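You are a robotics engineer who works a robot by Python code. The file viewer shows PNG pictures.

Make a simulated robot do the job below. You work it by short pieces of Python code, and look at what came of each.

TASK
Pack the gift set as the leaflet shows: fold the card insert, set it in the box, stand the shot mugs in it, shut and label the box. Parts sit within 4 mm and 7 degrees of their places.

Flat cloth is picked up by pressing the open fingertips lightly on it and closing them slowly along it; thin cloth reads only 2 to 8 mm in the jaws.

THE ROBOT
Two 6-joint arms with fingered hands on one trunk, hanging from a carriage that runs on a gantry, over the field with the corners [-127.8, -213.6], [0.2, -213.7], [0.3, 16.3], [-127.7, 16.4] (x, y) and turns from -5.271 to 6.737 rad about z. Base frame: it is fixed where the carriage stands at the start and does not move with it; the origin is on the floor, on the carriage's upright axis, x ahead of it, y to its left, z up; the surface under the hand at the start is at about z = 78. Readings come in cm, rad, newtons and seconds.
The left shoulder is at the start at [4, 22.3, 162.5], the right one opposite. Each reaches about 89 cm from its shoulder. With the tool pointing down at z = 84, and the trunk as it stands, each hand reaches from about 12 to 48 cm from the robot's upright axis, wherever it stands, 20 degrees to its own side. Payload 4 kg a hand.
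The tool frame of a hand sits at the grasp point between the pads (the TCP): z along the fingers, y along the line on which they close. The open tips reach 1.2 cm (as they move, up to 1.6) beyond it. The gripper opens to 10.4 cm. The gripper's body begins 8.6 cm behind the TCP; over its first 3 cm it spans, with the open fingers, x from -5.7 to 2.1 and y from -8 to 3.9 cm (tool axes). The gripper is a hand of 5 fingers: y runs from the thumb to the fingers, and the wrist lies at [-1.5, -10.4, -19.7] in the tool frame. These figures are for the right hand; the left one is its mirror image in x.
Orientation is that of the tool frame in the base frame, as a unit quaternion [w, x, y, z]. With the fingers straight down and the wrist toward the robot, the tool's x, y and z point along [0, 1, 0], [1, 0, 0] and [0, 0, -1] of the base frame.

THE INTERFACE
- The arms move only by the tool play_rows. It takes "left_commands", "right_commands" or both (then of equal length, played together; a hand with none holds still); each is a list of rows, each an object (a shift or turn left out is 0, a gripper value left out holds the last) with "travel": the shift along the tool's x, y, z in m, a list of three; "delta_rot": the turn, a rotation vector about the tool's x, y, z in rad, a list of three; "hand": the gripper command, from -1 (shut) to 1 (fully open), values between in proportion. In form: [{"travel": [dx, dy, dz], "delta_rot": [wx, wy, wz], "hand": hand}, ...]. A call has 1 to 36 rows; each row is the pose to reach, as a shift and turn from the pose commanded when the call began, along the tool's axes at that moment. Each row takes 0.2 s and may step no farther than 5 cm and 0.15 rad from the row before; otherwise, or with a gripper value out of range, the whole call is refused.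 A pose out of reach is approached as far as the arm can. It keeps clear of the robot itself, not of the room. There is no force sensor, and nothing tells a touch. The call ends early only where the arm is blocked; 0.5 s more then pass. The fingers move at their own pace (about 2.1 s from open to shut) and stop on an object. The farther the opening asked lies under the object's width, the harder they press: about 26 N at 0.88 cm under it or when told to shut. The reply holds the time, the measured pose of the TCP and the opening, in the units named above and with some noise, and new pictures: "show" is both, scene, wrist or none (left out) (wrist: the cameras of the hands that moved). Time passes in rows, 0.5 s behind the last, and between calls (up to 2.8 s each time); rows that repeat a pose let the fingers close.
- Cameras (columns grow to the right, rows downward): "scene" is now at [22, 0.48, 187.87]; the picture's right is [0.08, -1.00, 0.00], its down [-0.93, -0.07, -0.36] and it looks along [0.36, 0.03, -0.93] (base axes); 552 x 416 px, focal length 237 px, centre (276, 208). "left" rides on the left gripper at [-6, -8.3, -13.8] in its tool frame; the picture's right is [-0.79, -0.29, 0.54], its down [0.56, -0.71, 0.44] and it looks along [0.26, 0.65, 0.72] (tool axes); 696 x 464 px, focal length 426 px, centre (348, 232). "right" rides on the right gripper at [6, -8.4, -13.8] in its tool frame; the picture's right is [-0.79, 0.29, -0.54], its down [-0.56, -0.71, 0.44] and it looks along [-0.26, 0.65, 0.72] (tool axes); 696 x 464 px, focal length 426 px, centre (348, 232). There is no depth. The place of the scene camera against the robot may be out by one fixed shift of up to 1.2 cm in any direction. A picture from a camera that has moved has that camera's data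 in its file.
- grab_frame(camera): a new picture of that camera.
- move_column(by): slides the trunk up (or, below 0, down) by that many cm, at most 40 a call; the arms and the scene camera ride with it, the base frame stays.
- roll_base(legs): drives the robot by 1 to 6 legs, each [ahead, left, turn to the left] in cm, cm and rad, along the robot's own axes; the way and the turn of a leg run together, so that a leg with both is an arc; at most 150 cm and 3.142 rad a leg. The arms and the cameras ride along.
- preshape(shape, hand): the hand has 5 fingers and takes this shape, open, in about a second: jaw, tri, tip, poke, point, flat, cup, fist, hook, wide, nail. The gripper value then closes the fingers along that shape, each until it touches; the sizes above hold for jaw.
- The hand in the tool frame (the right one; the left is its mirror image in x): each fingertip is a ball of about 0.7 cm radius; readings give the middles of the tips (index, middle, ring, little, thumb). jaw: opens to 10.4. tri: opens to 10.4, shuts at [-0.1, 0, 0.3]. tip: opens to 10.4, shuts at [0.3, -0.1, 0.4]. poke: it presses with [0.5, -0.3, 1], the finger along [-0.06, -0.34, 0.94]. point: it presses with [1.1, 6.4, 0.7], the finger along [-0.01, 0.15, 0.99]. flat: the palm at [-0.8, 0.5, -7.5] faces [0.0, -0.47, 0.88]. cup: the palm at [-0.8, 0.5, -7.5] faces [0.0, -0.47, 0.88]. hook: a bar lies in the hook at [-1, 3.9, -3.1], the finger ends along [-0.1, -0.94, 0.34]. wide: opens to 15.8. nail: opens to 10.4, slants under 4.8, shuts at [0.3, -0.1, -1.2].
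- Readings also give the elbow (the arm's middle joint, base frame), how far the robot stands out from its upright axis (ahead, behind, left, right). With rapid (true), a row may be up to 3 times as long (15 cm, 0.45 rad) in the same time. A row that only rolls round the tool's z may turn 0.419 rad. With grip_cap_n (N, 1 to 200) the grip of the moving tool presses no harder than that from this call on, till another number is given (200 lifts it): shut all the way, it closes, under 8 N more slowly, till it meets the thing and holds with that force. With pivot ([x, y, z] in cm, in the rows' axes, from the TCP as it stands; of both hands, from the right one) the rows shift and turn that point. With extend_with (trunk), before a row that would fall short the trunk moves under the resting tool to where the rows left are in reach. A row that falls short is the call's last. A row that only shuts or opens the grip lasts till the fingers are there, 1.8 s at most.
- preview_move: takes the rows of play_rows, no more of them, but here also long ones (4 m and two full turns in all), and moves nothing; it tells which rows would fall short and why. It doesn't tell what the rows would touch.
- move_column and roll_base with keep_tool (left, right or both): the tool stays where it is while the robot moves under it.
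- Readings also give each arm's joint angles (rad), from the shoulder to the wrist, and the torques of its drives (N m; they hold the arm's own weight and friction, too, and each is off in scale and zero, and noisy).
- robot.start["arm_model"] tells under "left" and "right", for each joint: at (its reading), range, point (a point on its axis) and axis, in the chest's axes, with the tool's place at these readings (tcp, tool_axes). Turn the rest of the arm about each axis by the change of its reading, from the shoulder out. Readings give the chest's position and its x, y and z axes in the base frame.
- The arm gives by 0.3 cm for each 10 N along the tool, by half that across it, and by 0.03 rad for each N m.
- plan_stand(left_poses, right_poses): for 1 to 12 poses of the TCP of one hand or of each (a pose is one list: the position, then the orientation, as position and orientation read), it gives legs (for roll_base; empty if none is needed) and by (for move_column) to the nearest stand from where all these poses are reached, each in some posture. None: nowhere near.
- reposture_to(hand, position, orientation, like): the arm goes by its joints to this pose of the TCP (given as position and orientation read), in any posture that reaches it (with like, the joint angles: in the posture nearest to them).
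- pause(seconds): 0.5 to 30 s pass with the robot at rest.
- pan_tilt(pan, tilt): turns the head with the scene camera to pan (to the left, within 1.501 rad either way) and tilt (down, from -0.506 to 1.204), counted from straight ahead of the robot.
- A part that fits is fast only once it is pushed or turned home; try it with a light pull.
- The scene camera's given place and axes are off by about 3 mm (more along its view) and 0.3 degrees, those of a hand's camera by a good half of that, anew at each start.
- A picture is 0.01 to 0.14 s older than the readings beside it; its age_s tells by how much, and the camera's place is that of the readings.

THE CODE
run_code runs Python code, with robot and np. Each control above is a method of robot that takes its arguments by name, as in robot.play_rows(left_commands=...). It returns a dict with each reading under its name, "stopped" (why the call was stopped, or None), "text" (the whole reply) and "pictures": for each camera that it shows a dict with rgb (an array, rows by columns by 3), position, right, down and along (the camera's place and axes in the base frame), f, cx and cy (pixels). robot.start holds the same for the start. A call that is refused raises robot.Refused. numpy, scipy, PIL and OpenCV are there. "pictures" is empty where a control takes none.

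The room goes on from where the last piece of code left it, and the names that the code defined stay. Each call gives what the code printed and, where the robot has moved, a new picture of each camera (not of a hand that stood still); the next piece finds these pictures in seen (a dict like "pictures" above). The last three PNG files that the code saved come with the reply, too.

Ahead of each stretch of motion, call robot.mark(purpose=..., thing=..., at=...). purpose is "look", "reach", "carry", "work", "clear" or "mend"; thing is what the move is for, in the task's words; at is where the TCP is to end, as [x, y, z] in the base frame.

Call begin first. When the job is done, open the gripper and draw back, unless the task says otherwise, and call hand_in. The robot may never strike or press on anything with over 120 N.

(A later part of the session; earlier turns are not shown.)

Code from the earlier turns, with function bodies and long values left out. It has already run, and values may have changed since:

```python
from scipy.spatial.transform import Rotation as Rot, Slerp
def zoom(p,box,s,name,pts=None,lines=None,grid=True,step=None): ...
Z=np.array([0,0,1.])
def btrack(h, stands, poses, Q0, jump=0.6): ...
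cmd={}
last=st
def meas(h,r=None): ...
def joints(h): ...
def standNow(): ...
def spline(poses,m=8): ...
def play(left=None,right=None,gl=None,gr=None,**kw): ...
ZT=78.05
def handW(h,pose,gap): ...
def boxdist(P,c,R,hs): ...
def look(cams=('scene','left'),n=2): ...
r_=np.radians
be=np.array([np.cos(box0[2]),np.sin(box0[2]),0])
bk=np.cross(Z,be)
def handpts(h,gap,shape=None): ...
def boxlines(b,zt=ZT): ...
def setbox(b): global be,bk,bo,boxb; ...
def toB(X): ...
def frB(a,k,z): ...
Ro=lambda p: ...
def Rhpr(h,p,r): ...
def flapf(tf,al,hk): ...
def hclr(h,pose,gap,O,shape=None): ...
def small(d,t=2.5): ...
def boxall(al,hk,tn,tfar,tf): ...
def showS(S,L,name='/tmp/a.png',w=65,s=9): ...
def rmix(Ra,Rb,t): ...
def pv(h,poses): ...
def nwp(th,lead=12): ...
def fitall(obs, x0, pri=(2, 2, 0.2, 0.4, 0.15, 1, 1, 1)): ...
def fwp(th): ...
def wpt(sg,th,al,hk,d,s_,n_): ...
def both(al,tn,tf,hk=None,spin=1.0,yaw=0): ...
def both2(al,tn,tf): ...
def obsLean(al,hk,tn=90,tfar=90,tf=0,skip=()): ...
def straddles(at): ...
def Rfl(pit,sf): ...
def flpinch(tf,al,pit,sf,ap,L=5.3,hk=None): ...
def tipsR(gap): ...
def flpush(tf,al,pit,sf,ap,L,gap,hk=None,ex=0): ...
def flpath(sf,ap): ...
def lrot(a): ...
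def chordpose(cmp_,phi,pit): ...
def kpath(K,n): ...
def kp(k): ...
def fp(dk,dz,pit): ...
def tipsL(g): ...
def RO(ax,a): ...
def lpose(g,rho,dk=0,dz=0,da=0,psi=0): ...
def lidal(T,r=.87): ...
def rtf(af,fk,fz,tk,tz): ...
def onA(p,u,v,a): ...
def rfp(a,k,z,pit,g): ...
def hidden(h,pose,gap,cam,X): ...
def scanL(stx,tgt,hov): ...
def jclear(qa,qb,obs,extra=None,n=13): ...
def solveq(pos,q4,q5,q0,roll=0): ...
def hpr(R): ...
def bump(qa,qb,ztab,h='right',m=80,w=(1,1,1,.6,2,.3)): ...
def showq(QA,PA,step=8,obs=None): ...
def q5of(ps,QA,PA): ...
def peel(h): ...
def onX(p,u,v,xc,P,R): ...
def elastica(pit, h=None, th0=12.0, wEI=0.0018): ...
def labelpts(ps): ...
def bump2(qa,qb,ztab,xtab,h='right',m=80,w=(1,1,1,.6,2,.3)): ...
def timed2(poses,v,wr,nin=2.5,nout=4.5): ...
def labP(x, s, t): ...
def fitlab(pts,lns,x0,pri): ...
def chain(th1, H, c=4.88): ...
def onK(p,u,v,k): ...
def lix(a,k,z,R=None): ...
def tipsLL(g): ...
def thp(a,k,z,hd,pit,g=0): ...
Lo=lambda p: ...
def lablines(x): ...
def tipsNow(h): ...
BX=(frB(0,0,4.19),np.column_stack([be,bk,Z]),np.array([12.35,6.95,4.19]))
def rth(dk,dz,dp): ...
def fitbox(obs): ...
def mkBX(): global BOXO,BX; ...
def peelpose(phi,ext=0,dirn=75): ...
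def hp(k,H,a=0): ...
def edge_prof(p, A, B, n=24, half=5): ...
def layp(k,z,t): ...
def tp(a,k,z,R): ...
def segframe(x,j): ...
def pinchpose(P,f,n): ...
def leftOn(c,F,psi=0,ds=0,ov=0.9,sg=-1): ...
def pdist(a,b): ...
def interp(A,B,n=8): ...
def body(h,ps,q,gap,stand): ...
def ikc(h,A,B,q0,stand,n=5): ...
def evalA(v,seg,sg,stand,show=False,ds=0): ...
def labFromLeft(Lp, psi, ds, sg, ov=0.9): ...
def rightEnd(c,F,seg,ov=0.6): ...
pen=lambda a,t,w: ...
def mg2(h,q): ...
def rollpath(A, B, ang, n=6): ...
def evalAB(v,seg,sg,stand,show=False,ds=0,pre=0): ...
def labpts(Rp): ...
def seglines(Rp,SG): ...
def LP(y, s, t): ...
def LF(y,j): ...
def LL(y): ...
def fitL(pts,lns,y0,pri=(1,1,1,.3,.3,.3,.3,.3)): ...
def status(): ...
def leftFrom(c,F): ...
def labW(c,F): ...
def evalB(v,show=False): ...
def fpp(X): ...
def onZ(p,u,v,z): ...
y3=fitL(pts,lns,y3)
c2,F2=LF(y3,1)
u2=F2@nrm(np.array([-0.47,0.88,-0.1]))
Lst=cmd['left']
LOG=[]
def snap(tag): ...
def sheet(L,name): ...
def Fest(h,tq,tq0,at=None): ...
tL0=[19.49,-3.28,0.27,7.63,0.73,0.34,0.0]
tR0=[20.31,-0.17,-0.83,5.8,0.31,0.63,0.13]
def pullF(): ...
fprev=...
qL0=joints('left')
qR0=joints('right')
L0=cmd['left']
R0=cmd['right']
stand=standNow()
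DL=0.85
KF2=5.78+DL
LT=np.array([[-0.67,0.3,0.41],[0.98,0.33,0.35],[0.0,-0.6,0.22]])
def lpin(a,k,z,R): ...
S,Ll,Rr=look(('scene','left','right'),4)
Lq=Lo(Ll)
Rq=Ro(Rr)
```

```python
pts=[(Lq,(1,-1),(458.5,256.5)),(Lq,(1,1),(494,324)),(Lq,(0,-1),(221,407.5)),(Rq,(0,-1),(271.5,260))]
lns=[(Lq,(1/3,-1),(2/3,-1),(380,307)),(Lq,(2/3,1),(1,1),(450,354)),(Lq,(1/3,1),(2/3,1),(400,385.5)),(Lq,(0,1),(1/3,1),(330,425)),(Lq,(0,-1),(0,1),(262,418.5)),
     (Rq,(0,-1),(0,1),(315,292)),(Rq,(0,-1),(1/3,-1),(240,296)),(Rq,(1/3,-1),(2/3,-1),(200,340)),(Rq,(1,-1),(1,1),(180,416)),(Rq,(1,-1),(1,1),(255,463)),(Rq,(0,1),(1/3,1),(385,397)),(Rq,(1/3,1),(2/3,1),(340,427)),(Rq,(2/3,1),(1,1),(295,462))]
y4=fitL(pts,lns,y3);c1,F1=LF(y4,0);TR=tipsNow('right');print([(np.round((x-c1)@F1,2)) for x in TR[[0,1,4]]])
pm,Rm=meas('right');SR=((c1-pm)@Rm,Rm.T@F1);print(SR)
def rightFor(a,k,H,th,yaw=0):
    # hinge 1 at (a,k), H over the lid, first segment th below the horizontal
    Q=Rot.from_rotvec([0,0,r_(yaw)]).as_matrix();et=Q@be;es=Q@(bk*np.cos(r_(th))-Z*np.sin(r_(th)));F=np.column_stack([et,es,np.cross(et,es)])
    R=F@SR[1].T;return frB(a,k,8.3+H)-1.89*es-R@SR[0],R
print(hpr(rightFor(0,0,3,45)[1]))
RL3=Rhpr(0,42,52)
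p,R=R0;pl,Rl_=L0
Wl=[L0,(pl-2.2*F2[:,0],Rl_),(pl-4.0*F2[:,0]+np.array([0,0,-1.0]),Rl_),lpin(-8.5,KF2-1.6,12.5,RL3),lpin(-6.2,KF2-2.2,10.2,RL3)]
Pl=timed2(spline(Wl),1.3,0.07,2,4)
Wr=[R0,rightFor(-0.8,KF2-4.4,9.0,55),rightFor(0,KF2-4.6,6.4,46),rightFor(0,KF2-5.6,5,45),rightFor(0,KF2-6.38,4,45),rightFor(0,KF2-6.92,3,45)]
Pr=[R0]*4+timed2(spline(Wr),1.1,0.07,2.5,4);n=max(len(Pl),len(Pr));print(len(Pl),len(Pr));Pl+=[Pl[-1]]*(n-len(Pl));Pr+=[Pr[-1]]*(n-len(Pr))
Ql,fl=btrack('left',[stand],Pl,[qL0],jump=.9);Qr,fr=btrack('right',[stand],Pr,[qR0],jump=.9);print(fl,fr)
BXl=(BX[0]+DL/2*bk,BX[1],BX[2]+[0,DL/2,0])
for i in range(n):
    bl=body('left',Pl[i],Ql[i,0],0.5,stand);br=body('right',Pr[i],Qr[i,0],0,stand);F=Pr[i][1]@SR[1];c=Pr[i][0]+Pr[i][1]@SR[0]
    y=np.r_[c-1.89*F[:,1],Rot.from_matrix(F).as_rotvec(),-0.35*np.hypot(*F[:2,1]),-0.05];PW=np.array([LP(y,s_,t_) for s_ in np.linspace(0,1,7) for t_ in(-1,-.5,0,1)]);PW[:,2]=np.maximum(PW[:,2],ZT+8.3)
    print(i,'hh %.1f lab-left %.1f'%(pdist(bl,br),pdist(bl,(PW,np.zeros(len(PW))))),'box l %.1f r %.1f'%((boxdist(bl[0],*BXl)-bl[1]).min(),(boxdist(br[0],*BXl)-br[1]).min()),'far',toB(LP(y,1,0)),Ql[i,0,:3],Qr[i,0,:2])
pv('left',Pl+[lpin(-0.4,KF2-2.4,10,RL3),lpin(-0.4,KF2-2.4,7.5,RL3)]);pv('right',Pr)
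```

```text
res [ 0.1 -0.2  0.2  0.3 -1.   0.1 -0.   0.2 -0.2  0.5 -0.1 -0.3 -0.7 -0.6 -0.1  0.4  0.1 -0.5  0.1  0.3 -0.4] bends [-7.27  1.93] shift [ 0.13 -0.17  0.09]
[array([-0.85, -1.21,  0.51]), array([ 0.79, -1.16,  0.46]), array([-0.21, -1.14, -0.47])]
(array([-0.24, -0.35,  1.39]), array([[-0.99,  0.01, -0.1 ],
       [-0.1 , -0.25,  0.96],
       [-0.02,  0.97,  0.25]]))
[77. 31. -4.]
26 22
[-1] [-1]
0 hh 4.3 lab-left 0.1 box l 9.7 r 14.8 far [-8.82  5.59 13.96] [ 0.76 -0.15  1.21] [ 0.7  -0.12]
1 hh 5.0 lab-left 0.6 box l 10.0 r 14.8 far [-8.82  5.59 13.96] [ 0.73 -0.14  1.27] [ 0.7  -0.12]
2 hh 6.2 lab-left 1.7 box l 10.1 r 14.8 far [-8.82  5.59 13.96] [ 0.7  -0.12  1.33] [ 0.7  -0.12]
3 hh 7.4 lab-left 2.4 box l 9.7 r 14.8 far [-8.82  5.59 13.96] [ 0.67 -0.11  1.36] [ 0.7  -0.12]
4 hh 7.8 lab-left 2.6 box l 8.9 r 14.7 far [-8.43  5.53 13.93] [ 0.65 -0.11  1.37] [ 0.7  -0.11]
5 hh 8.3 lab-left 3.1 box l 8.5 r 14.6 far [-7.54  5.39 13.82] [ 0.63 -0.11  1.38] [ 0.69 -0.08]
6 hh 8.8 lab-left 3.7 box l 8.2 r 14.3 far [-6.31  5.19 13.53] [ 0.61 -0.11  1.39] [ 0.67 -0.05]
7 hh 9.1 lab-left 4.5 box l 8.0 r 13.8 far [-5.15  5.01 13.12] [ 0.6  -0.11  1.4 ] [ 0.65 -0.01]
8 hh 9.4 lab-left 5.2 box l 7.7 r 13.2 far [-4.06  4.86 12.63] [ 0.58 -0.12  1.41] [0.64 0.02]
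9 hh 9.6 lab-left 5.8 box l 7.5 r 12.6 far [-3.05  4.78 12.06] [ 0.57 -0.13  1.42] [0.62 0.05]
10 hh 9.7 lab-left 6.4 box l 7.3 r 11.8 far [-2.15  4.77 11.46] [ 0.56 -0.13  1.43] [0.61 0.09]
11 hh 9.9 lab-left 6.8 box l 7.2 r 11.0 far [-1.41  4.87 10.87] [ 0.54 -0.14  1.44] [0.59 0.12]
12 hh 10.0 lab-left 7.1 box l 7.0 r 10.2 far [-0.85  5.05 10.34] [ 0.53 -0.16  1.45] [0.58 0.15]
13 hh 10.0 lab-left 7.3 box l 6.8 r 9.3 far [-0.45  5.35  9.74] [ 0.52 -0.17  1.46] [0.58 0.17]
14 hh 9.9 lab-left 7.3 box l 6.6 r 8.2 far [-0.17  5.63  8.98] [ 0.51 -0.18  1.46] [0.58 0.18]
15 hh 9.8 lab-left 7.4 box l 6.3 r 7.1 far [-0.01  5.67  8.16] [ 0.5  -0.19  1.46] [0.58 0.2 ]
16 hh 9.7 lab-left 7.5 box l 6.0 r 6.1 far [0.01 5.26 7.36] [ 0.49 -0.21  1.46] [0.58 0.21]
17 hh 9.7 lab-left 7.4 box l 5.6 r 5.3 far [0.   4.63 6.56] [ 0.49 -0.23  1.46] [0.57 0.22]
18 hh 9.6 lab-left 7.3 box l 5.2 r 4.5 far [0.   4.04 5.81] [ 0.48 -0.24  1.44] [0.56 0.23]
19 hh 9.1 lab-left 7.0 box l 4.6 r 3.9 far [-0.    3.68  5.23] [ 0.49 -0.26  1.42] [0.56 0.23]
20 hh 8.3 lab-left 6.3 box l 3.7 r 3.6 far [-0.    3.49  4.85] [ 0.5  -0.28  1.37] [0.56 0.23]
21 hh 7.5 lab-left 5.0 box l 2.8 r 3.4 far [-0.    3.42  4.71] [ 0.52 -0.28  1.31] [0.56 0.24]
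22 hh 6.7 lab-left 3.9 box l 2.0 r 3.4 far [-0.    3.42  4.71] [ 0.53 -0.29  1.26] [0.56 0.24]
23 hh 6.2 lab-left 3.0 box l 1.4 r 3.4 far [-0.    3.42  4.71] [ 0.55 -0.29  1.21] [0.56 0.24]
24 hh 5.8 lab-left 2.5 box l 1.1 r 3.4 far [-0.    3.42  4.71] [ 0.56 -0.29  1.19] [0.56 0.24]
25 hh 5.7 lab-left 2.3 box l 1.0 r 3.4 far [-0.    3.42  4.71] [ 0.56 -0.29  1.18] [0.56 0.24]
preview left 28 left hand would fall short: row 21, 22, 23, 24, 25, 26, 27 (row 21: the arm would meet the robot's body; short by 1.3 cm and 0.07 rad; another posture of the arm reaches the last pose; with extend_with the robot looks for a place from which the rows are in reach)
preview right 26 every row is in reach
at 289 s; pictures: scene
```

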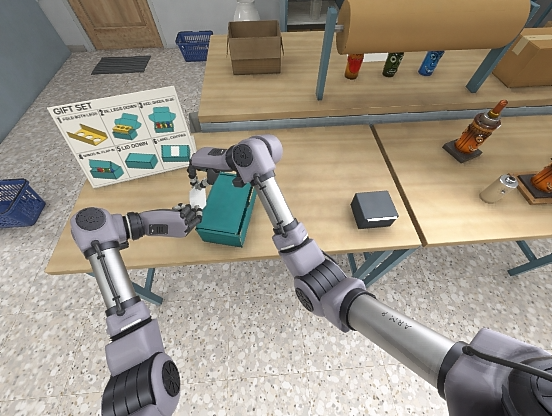

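```python
Rm_=Slerp([0,1],Rot.from_matrix([Rl_,RL3]))([0.1,0.6]).as_matrix()
Wl=[L0,(pl-2.0*F2[:,0],Rl_),(pl-3.6*F2[:,0]+np.array([0,1.2,-0.8]),Rm_[0]),(lpin(-7.5,KF2+4.2,14.5,RL3)[0],Rm_[1]),lpin(-2.5,KF2+2.2,10.6,RL3)]
Pl=timed2(spline(Wl),1.4,0.09,2,4)
Pr=[R0]*4+timed2(spline(Wr),1.1,0.07,2.5,4);n=max(len(Pl),len(Pr));print(len(Pl),len(Pr));Pl+=[Pl[-1]]*(n-len(Pl));Pr+=[Pr[-1]]*(n-len(Pr))
Ql,fl=btrack('left',[stand],Pl,[qL0],jump=.9);Qr,fr=btrack('right',[stand],Pr,[qR0],jump=.9);print(fl,fr)
for i in range(n):
    bl=body('left',Pl[i],Ql[i,0],0.5,stand);br=body('right',Pr[i],Qr[i,0],0,stand);F=Pr[i][1]@SR[1];c=Pr[i][0]+Pr[i][1]@SR[0]
    y=np.r_[c-1.89*F[:,1],Rot.from_matrix(F).as_rotvec(),-0.2*np.hypot(*F[:2,1]),0.05];PW=np.array([LP(y,s_,t_) for s_ in np.linspace(0,1,7) for t_ in(-1,-.5,0,1)]);PW[:,2]=np.maximum(PW[:,2],ZT+8.3)
    print(i,'hh %.1f lab-left %.1f'%(pdist(bl,br),pdist(bl,(PW,np.zeros(len(PW))))),'box l %.1f'%((boxdist(bl[0],*BXl)-bl[1]).min()),'far',toB(LP(y,1,0)),Ql[i,0,:3])
pv('left',Pl+[lpin(-1.4,KF2,10.3,RL3),lpin(-0.4,KF2-2.4,10,RL3),lpin(-0.4,KF2-2.4,7.5,RL3)]);pv('right',Pr)
```

```text
20 22
[-1] [-1]
0 hh 4.3 lab-left 0.0 box l 9.7 far [-8.66  6.31 14.02] [ 0.76 -0.15  1.21]
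1 hh 5.1 lab-left 0.6 box l 10.0 far [-8.66  6.31 14.02] [ 0.73 -0.14  1.27]
2 hh 6.2 lab-left 1.7 box l 10.1 far [-8.66  6.31 14.02] [ 0.7  -0.11  1.33]
3 hh 7.0 lab-left 2.5 box l 10.0 far [-8.66  6.31 14.02] [ 0.67 -0.09  1.37]
4 hh 7.4 lab-left 2.6 box l 9.7 far [-8.28  6.26 14.01] [ 0.65 -0.08  1.37]
5 hh 7.9 lab-left 2.9 box l 9.2 far [-7.4   6.12 13.92] [ 0.65 -0.07  1.35]
6 hh 8.4 lab-left 3.5 box l 8.6 far [-6.19  5.93 13.67] [ 0.66 -0.07  1.3 ]
7 hh 8.8 lab-left 4.2 box l 8.0 far [-5.04  5.76 13.3 ] [ 0.68 -0.07  1.25]
8 hh 8.9 lab-left 4.7 box l 7.5 far [-3.98  5.65 12.84] [ 0.71 -0.08  1.18]
9 hh 9.0 lab-left 5.1 box l 7.1 far [-2.99  5.59 12.32] [ 0.74 -0.08  1.11]
10 hh 9.0 lab-left 5.5 box l 6.7 far [-2.12  5.62 11.77] [ 0.76 -0.09  1.04]
11 hh 9.0 lab-left 5.5 box l 6.2 far [-1.39  5.75 11.24] [ 0.79 -0.1   0.97]
12 hh 8.8 lab-left 5.3 box l 5.7 far [-0.85  5.97 10.78] [ 0.81 -0.11  0.91]
13 hh 8.5 lab-left 4.8 box l 5.1 far [-0.45  6.3  10.25] [ 0.82 -0.12  0.86]
14 hh 7.9 lab-left 4.3 box l 4.4 far [-0.18  6.59  9.56] [ 0.83 -0.14  0.83]
15 hh 7.0 lab-left 3.9 box l 3.7 far [-0.01  6.64  8.79] [ 0.83 -0.16  0.8 ]
16 hh 6.4 lab-left 3.8 box l 2.9 far [0.01 6.23 8.01] [ 0.83 -0.18  0.78]
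17 hh 6.2 lab-left 3.7 box l 2.4 far [0.   5.61 7.21] [ 0.83 -0.2   0.76]
18 hh 6.2 lab-left 3.7 box l 2.0 far [0.   5.02 6.47] [ 0.83 -0.21  0.75]
19 hh 6.4 lab-left 3.9 box l 1.9 far [-0.    4.66  5.88] [ 0.83 -0.22  0.75]
20 hh 6.6 lab-left 4.0 box l 1.9 far [-0.    4.47  5.51] [ 0.83 -0.22  0.75]
21 hh 6.6 lab-left 4.1 box l 1.9 far [0.   4.4  5.36] [ 0.83 -0.22  0.75]
preview left 25 every row is in reach
preview right 22 every row is in reach
at 289 s; pictures: scene
```

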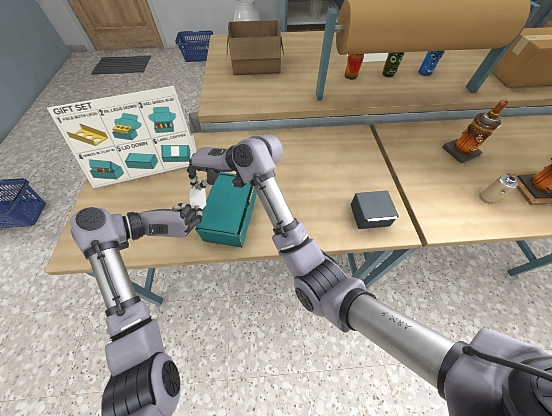

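```python
c2n,F2n=LF(y4,1);TL=tipsNow('left');print([(np.round((x-c2n)@F2n,2)) for x in TL[[0,1,4]]])
out=-F2n[:,0]
robot.mark(purpose='clear',thing='label',at=list(map(float,pl+2.2*out)))
play(left=[(pl+d_*out,Rl_) for d_ in(0.5,1.3,2.2)]);pullF()
fr_=Fest('right',last['right_joint torques'],tR0);print(fr_)
if np.linalg.norm(fr_)<2.0:
    Wl=[cmd['left'],(pl+3.6*out+np.array([0,1.2,-0.8]),Rm_[0]),(lpin(-7.5,KF2+4.2,14.5,RL3)[0],Rm_[1]),lpin(-2.5,KF2+2.2,10.6,RL3)]
    Pl=timed2(spline(Wl),1.4,0.09,2,4);Pr=[R0]+timed2(spline(Wr),1.1,0.07,2.5,4);n=max(len(Pl),len(Pr));Pl+=[Pl[-1]]*(n-len(Pl));Pr+=[Pr[-1]]*(n-len(Pr))
    robot.mark(purpose='carry',thing='label',at=list(map(float,Pr[-1][0])))
    play(left=Pl,right=Pr,gl=[None]*4+[-1]*(n-4))
S,Ll,Rr=look(('scene','left','right'),5);Lq=Lo(Ll);Rq=Ro(Rr)
TR=tipsNow('right');TL=tipsNow('left');status()
pm,Rm=meas('right');F=Rm@SR[1];c=pm+Rm@SR[0];y5=np.r_[c-1.89*F[:,1],Rot.from_matrix(F).as_rotvec(),r_(17),r_(9)]
zoom(Rq,(0,180,460,464),3,'r.png',lines=boxlines(boxb)+LL(y5))
zoom(Lq,(250,50,696,464),3,'l.png',lines=boxlines(boxb)+LL(y5))
zoom(S,(185,160,270,255),11,'s.png',lines=boxlines(boxb)+LL(y5))
```

```text
[array([-3.24,  1.71, -1.48]), array([-3.02,  0.19, -1.56]), array([-3.26,  0.88,  0.66])]
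   F [ 1.3  1.  -0.2] [ 0.  -0.4 -0.2] along 0.3
[ 0.04 -0.32  0.35]
R dev [-0.07 -0.07  0.27] L dev [-0.27  0.18  0.  ] thumb [-0.02, -0.55, 0.2] Ltips [[-0.63, 0.49, 0.44], [1.02, 0.15, 0.17], [0.06, 0.07, 0.06]]
  tq L [19.76, -4.32, 0.33, 8.37, 0.43, 0.19, 0.01] R [18.25, 4.92, -0.54, 6.32, 1.04, 0.01, 0.22]
at 294 s; pictures: scene, right, left, r.png, l.png, s.png
```

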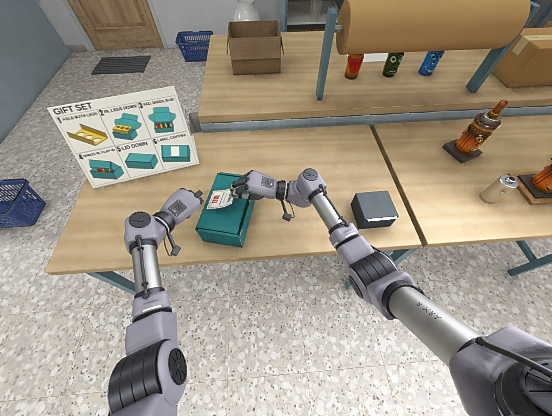

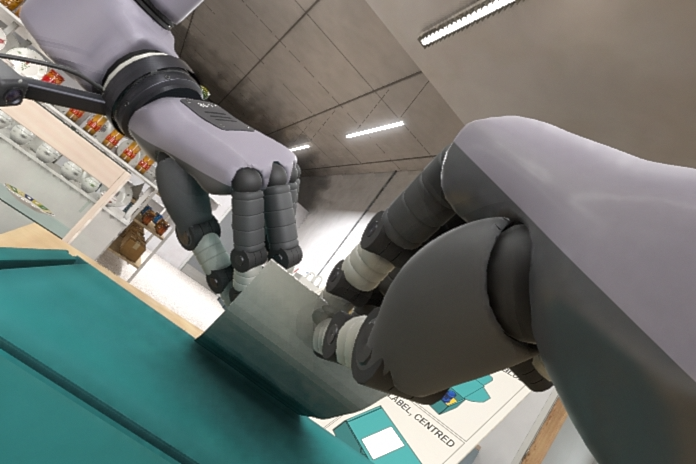

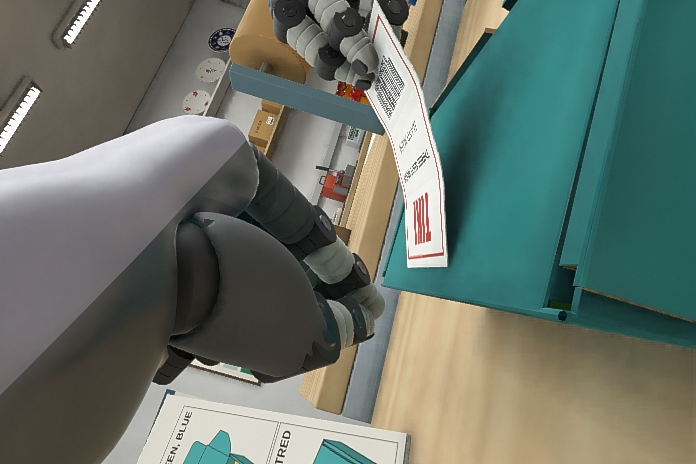

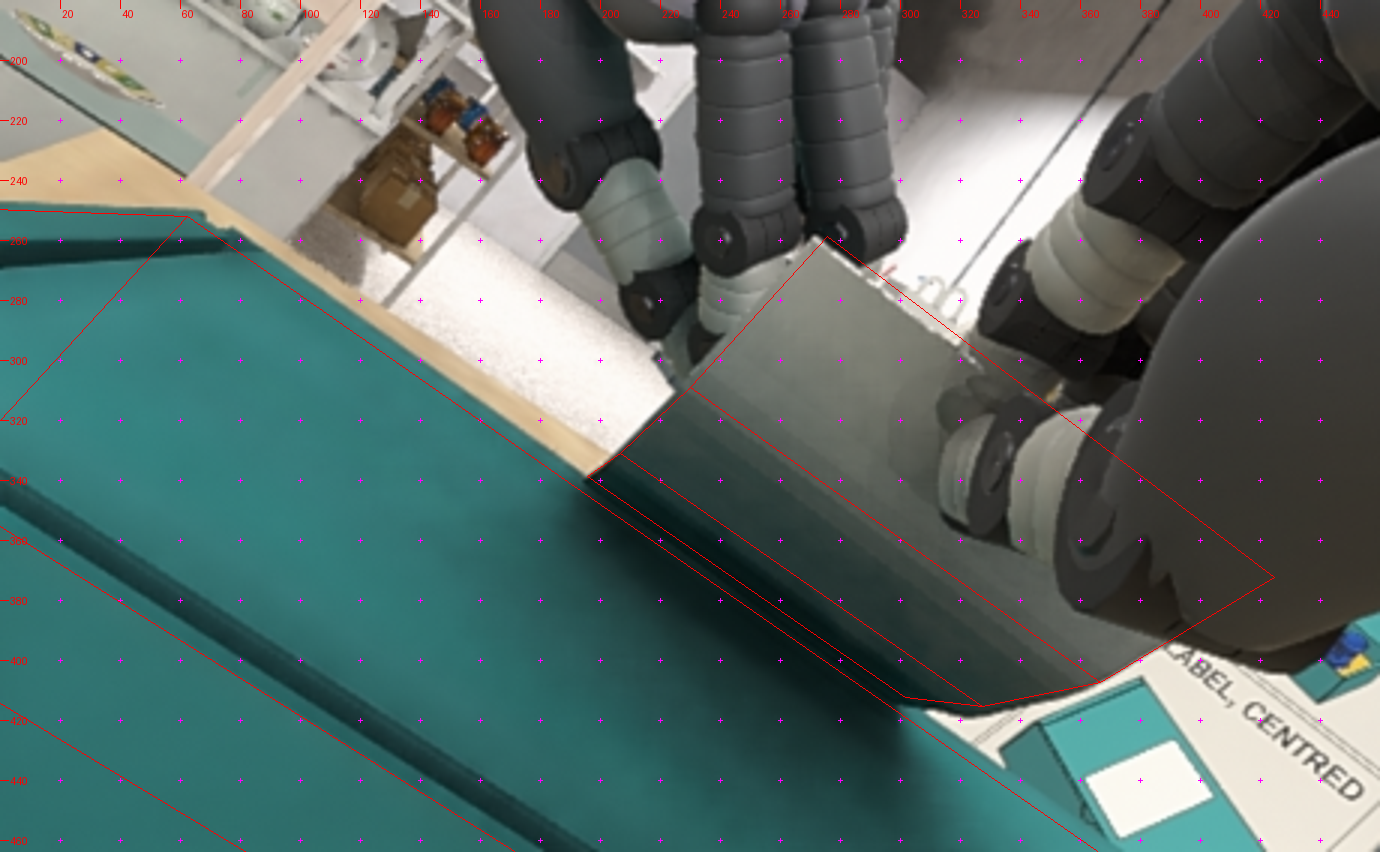

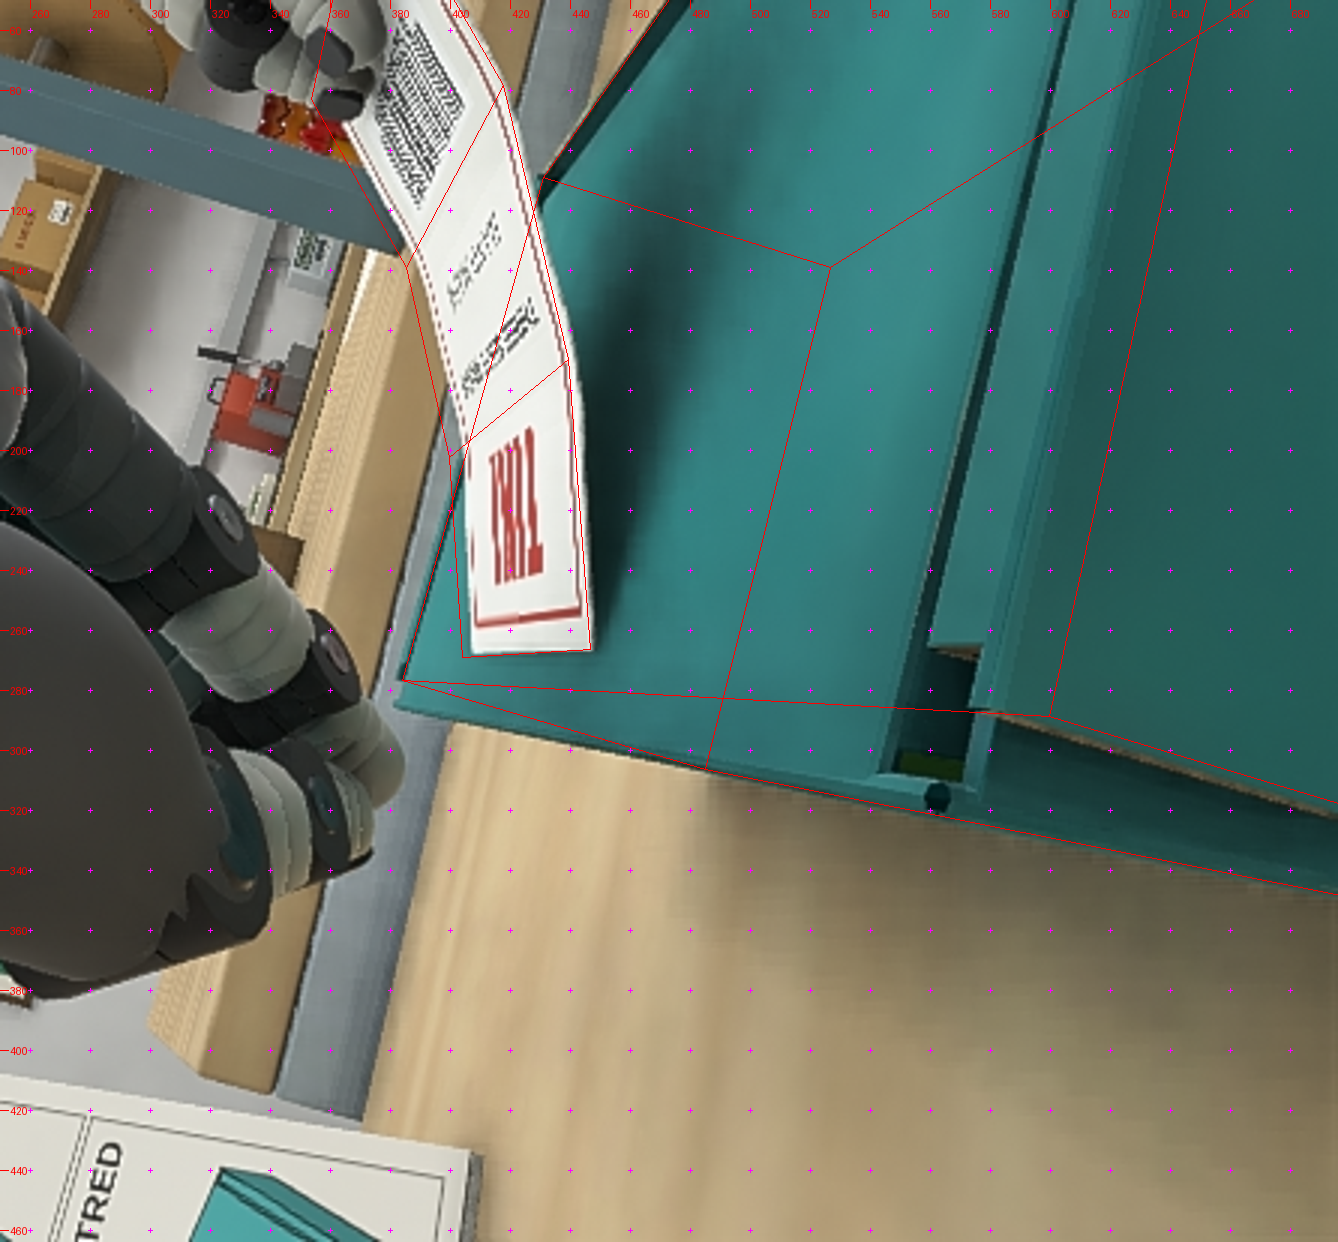

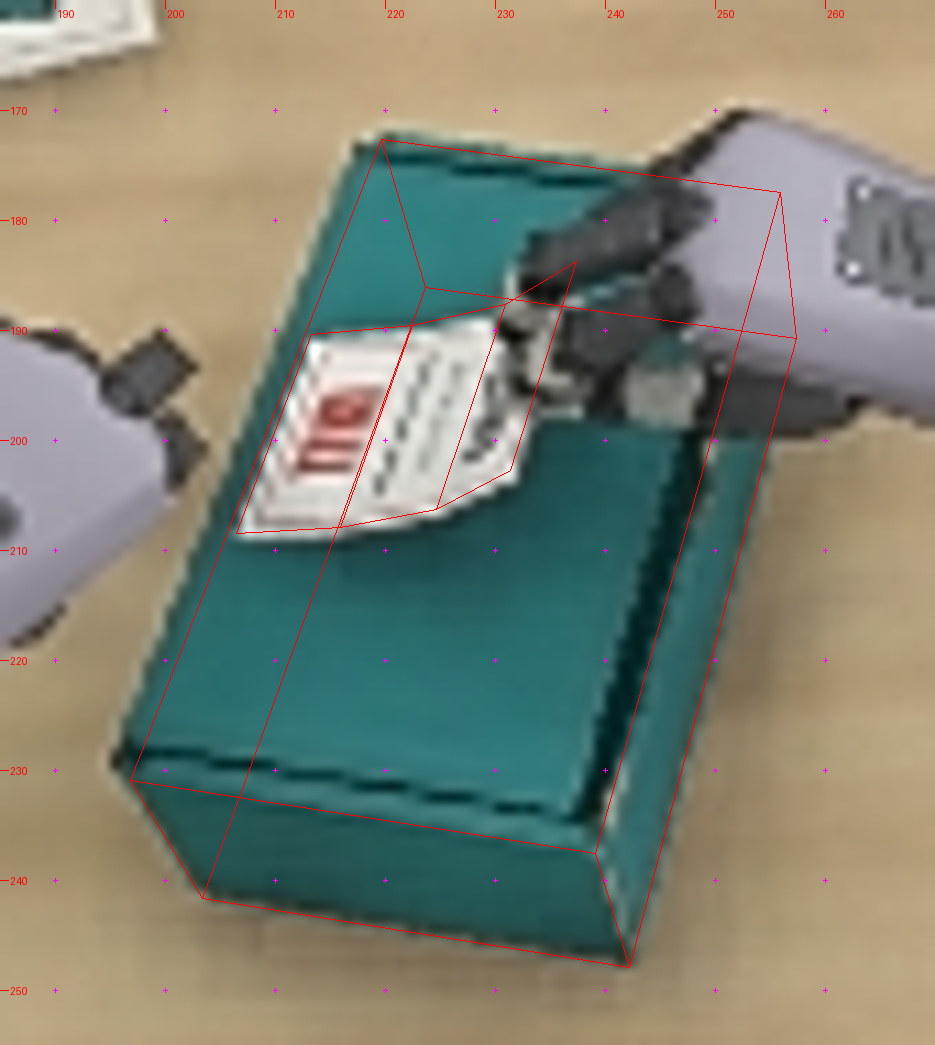

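```python
pts=[(Rq,(0,-1),(272,258.5)),(Rq,(1,-1),(194.5,340.5)),(Rq,(1,1),(299,415.5)),(Lq,(1,-1),(447.5,267)),(Lq,(1,1),(407,268)),(S,(0,-1),(232,203.5)),(S,(1,-1),(206.3,209)),(S,(1,1),(213,190.7))]
lns=[(Rq,(0,-1),(0,1),(315,293)),(Rq,(0,1),(1/3,1),(380,399)),(Rq,(1/3,1),(2/3,1),(345,414.5)),(Rq,(2/3,1),(1,1),(312,417.5)),(Lq,(0,-1),(1/3,-1),(398,50)),(Lq,(1/3,-1),(2/3,-1),(430,122)),(Lq,(2/3,-1),(1,-1),(446,220)),(Lq,(1/3,1),(2/3,1),(396,170)),(Lq,(0,1),(1/3,1),(370,105)),
     (S,(1/3,1),(2/3,1),(226,189.4)),(S,(1/3,-1),(2/3,-1),(220,208))]
y5=fitL(pts,lns,y5)
for s_ in (0,1/3,2/3,1):print(toB(LP(y5,s_,-1)),toB(LP(y5,s_,1)))
print('L: label corners',onA(Lq,447.5,267,-3.85),onA(Lq,407,268,3.75))
print('L: hinge silhouette',onA(Lq,381,285.5,12.1),onA(Lq,574,324,-12.1),onA(Lq,543,307.5,-11.45),'side wall back',onA(Lq,581,288,-12.3),onA(Lq,383,276.5,12.3))
print('L: lid near edge',onZ(Lq,548,285,8.3),onZ(Lq,600,62,8.25))
print('R: lid near edge',onZ(Rq,0,269,8.27),onZ(Rq,85,263.5,8.33),'label',onZ(Rq,194.5,340.5,8.35),onZ(Rq,299,415.5,8.35))
print('S: gap lines',onZ(S,215,230.3,8.25),onZ(S,228,175,8.25),'label',onZ(S,206.3,209,8.35),onZ(S,213,190.7,8.35),'hinge',onZ(S,205,205.5,8.3),onZ(S,213.3,183,8.3))
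zoom(Lq,(370,240,600,340),6,'l.png')
zoom(S,(190,168,245,240),14,'s.png')
```

```text
res [ 0.2  0.3  0.1 -0.8  0.5 -0.3  0.3  0.2  0.3  0.2 -0.9 -0.4  0.2 -0.6  1.1  0.3  0.1 -0.1 -0.4  0.2  1.3 -0.3  0.2  0.1 -0.1  0.2 -0.8] bends [ 8.8  15.92] shift [-0.12 -0.07 -0.15]
[-3.97 -3.11 14.14] [ 3.66 -3.18 14.05]
[-3.97 -0.29 11.62] [ 3.65 -0.36 11.53]
[-3.97  2.89  9.56] [3.66 2.82 9.47]
[-3.95  6.5   8.45] [3.68 6.44 8.36]
L: label corners [-3.85  6.49  8.45] [3.75 6.42 8.39]
L: hinge silhouette [12.1   7.64  8.23] [-12.1    7.68   8.3 ] [-11.45   7.5    8.6 ] side wall back [-12.3    7.01   8.44] [12.3   6.94  8.23]
L: lid near edge [-10.9    6.95   8.3 ] [-10.8    1.52   8.25]
R: lid near edge [-11.02  -1.89   8.27] [-11.09   6.84   8.33] label [-3.9   6.64  8.35] [3.57 6.19 8.35]
S: gap lines [-11.22   1.26   8.25] [11.7   3.52  8.25] label [-4.03  6.56  8.35] [3.72 6.71 8.35] hinge [-2.72  7.47  8.3 ] [7.12 7.7  8.3 ]
at 294 s; pictures: l.png, s.png
```

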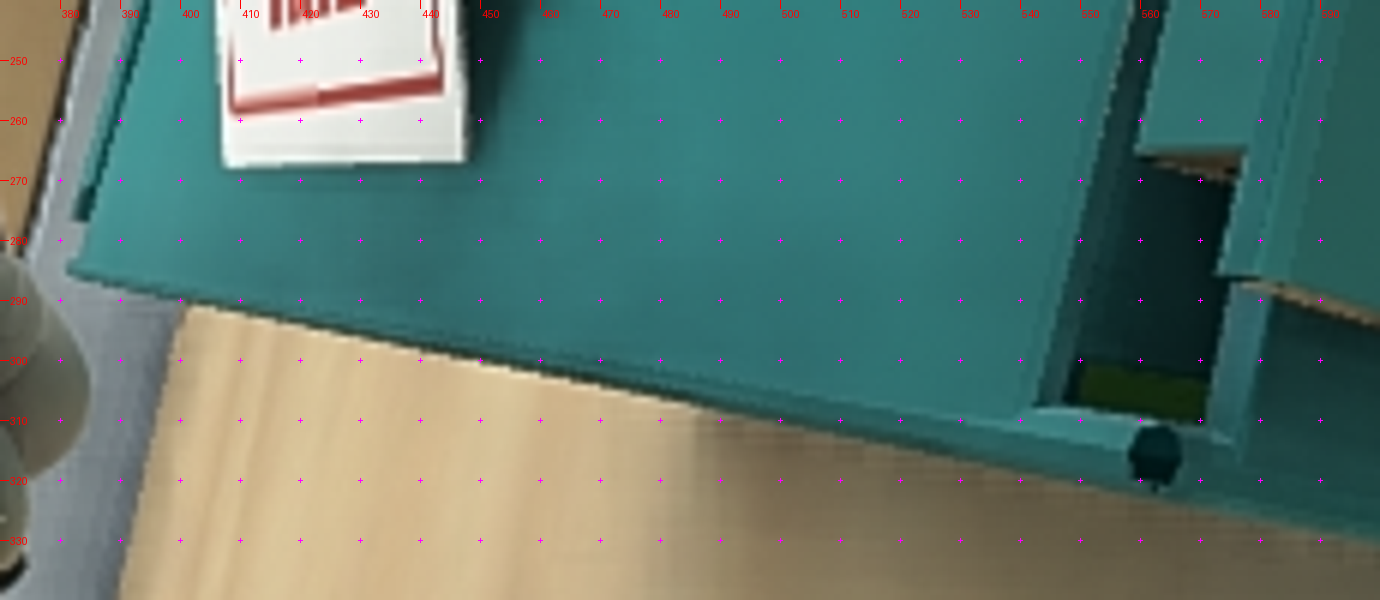

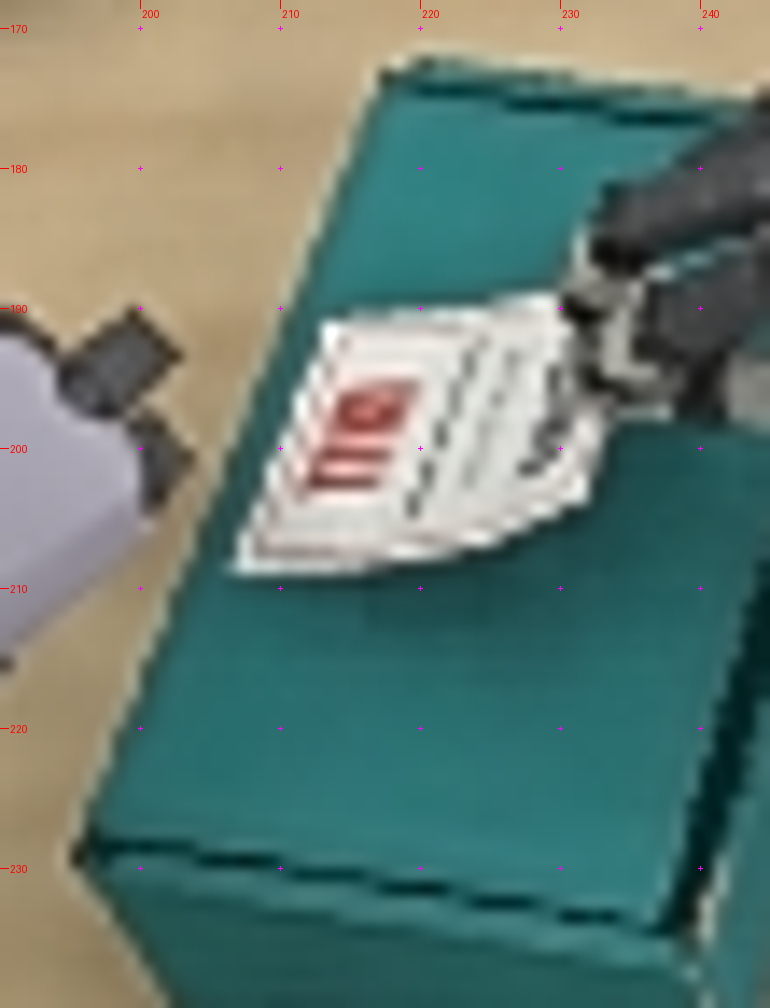

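```python
LT=np.array(last['left_fingertips'])[[0,1,4]];T=LT@RL3.T;print(np.round((T-T[np.argmin(T[:,2])])@np.column_stack([be,bk,Z]),2))
KF2=6.54
p,R=cmd['right'];h1=LP(y5,1/3,0);print(toB(h1))
def layp(k,z,t):
    Q=Rot.from_rotvec([0,0,r_(0.4)*t]).as_matrix();return frB(-0.16+0.22*t,k,z)+Q@(p-h1),Q@R
W=[(p,R),layp(-0.70,10.35,.8),layp(-0.91,9.35,1),layp(-1.03,8.47,1)]
Pr=timed2(spline(W),0.45,0.1,2,3)
pl,Rl_=cmd['left']
Pl=timed2([(pl,Rl_),lpin(-0.1,KF2-2.3,10.3,RL3)],0.9,0.1,2,2.5)
print(len(Pl),len(Pr));Pl=[(pl,Rl_)]*(len(Pr)-len(Pl))+Pl
print(pv('left',Pl+[lpin(-0.1,KF2-2.3,7.4,RL3)]))
print([round(pdist(handW('left',a,0),handW('right',b,0)),1) for a,b in zip(Pl,Pr)])
robot.mark(purpose='carry',thing='label',at=list(map(float,Pr[-1][0])))
play(left=Pl,right=Pr)
S,Ll,Rr=look(('scene','left','right'),5);Lq=Lo(Ll);Rq=Ro(Rr)
TR=tipsNow('right');TL=tipsNow('left');print(np.array([toB(x) for x in TR[[0,1,4]]]),np.array([toB(x) for x in TL[[0,1,4]]]));status()
zoom(Rq,(0,180,460,464),3,'r.png')
zoom(Lq,(300,150,696,464),3.3,'l.png')
zoom(S,(185,160,270,255),11,'s.png')
```

```text
[[ 0.    0.    0.  ]
 [ 0.2   1.37  0.99]
 [-0.27  0.71  0.47]]
[-0.16 -0.32 11.58]
8 10
preview left 11 every row is in reach
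True
[np.float64(6.8), np.float64(6.9), np.float64(6.8), np.float64(6.2), np.float64(5.6), np.float64(5.0), np.float64(4.4), np.float64(3.8), np.float64(3.4), np.float64(3.3)]
[[-0.66 -3.1  10.65]
 [ 0.97 -3.   10.75]
 [ 0.1  -3.63 10.05]] [[-0.23  4.23 10.35]
 [-0.03  5.51 11.25]
 [-0.52  4.98 10.75]]
R dev [-0.02 -0.15  0.16] L dev [-0.18  0.14  0.15] thumb [-0.02, -0.55, 0.2] Ltips [[-0.63, 0.49, 0.44], [1.02, 0.15, 0.17], [0.06, 0.07, 0.06]]
  tq L [18.93, -5.45, 0.31, 8.25, 0.35, 0.21, 0.03] R [19.63, 5.2, -0.46, 5.75, 1.3, -0.31, 0.13]
at 296 s; pictures: scene, right, left, r.png, l.png, s.png
```

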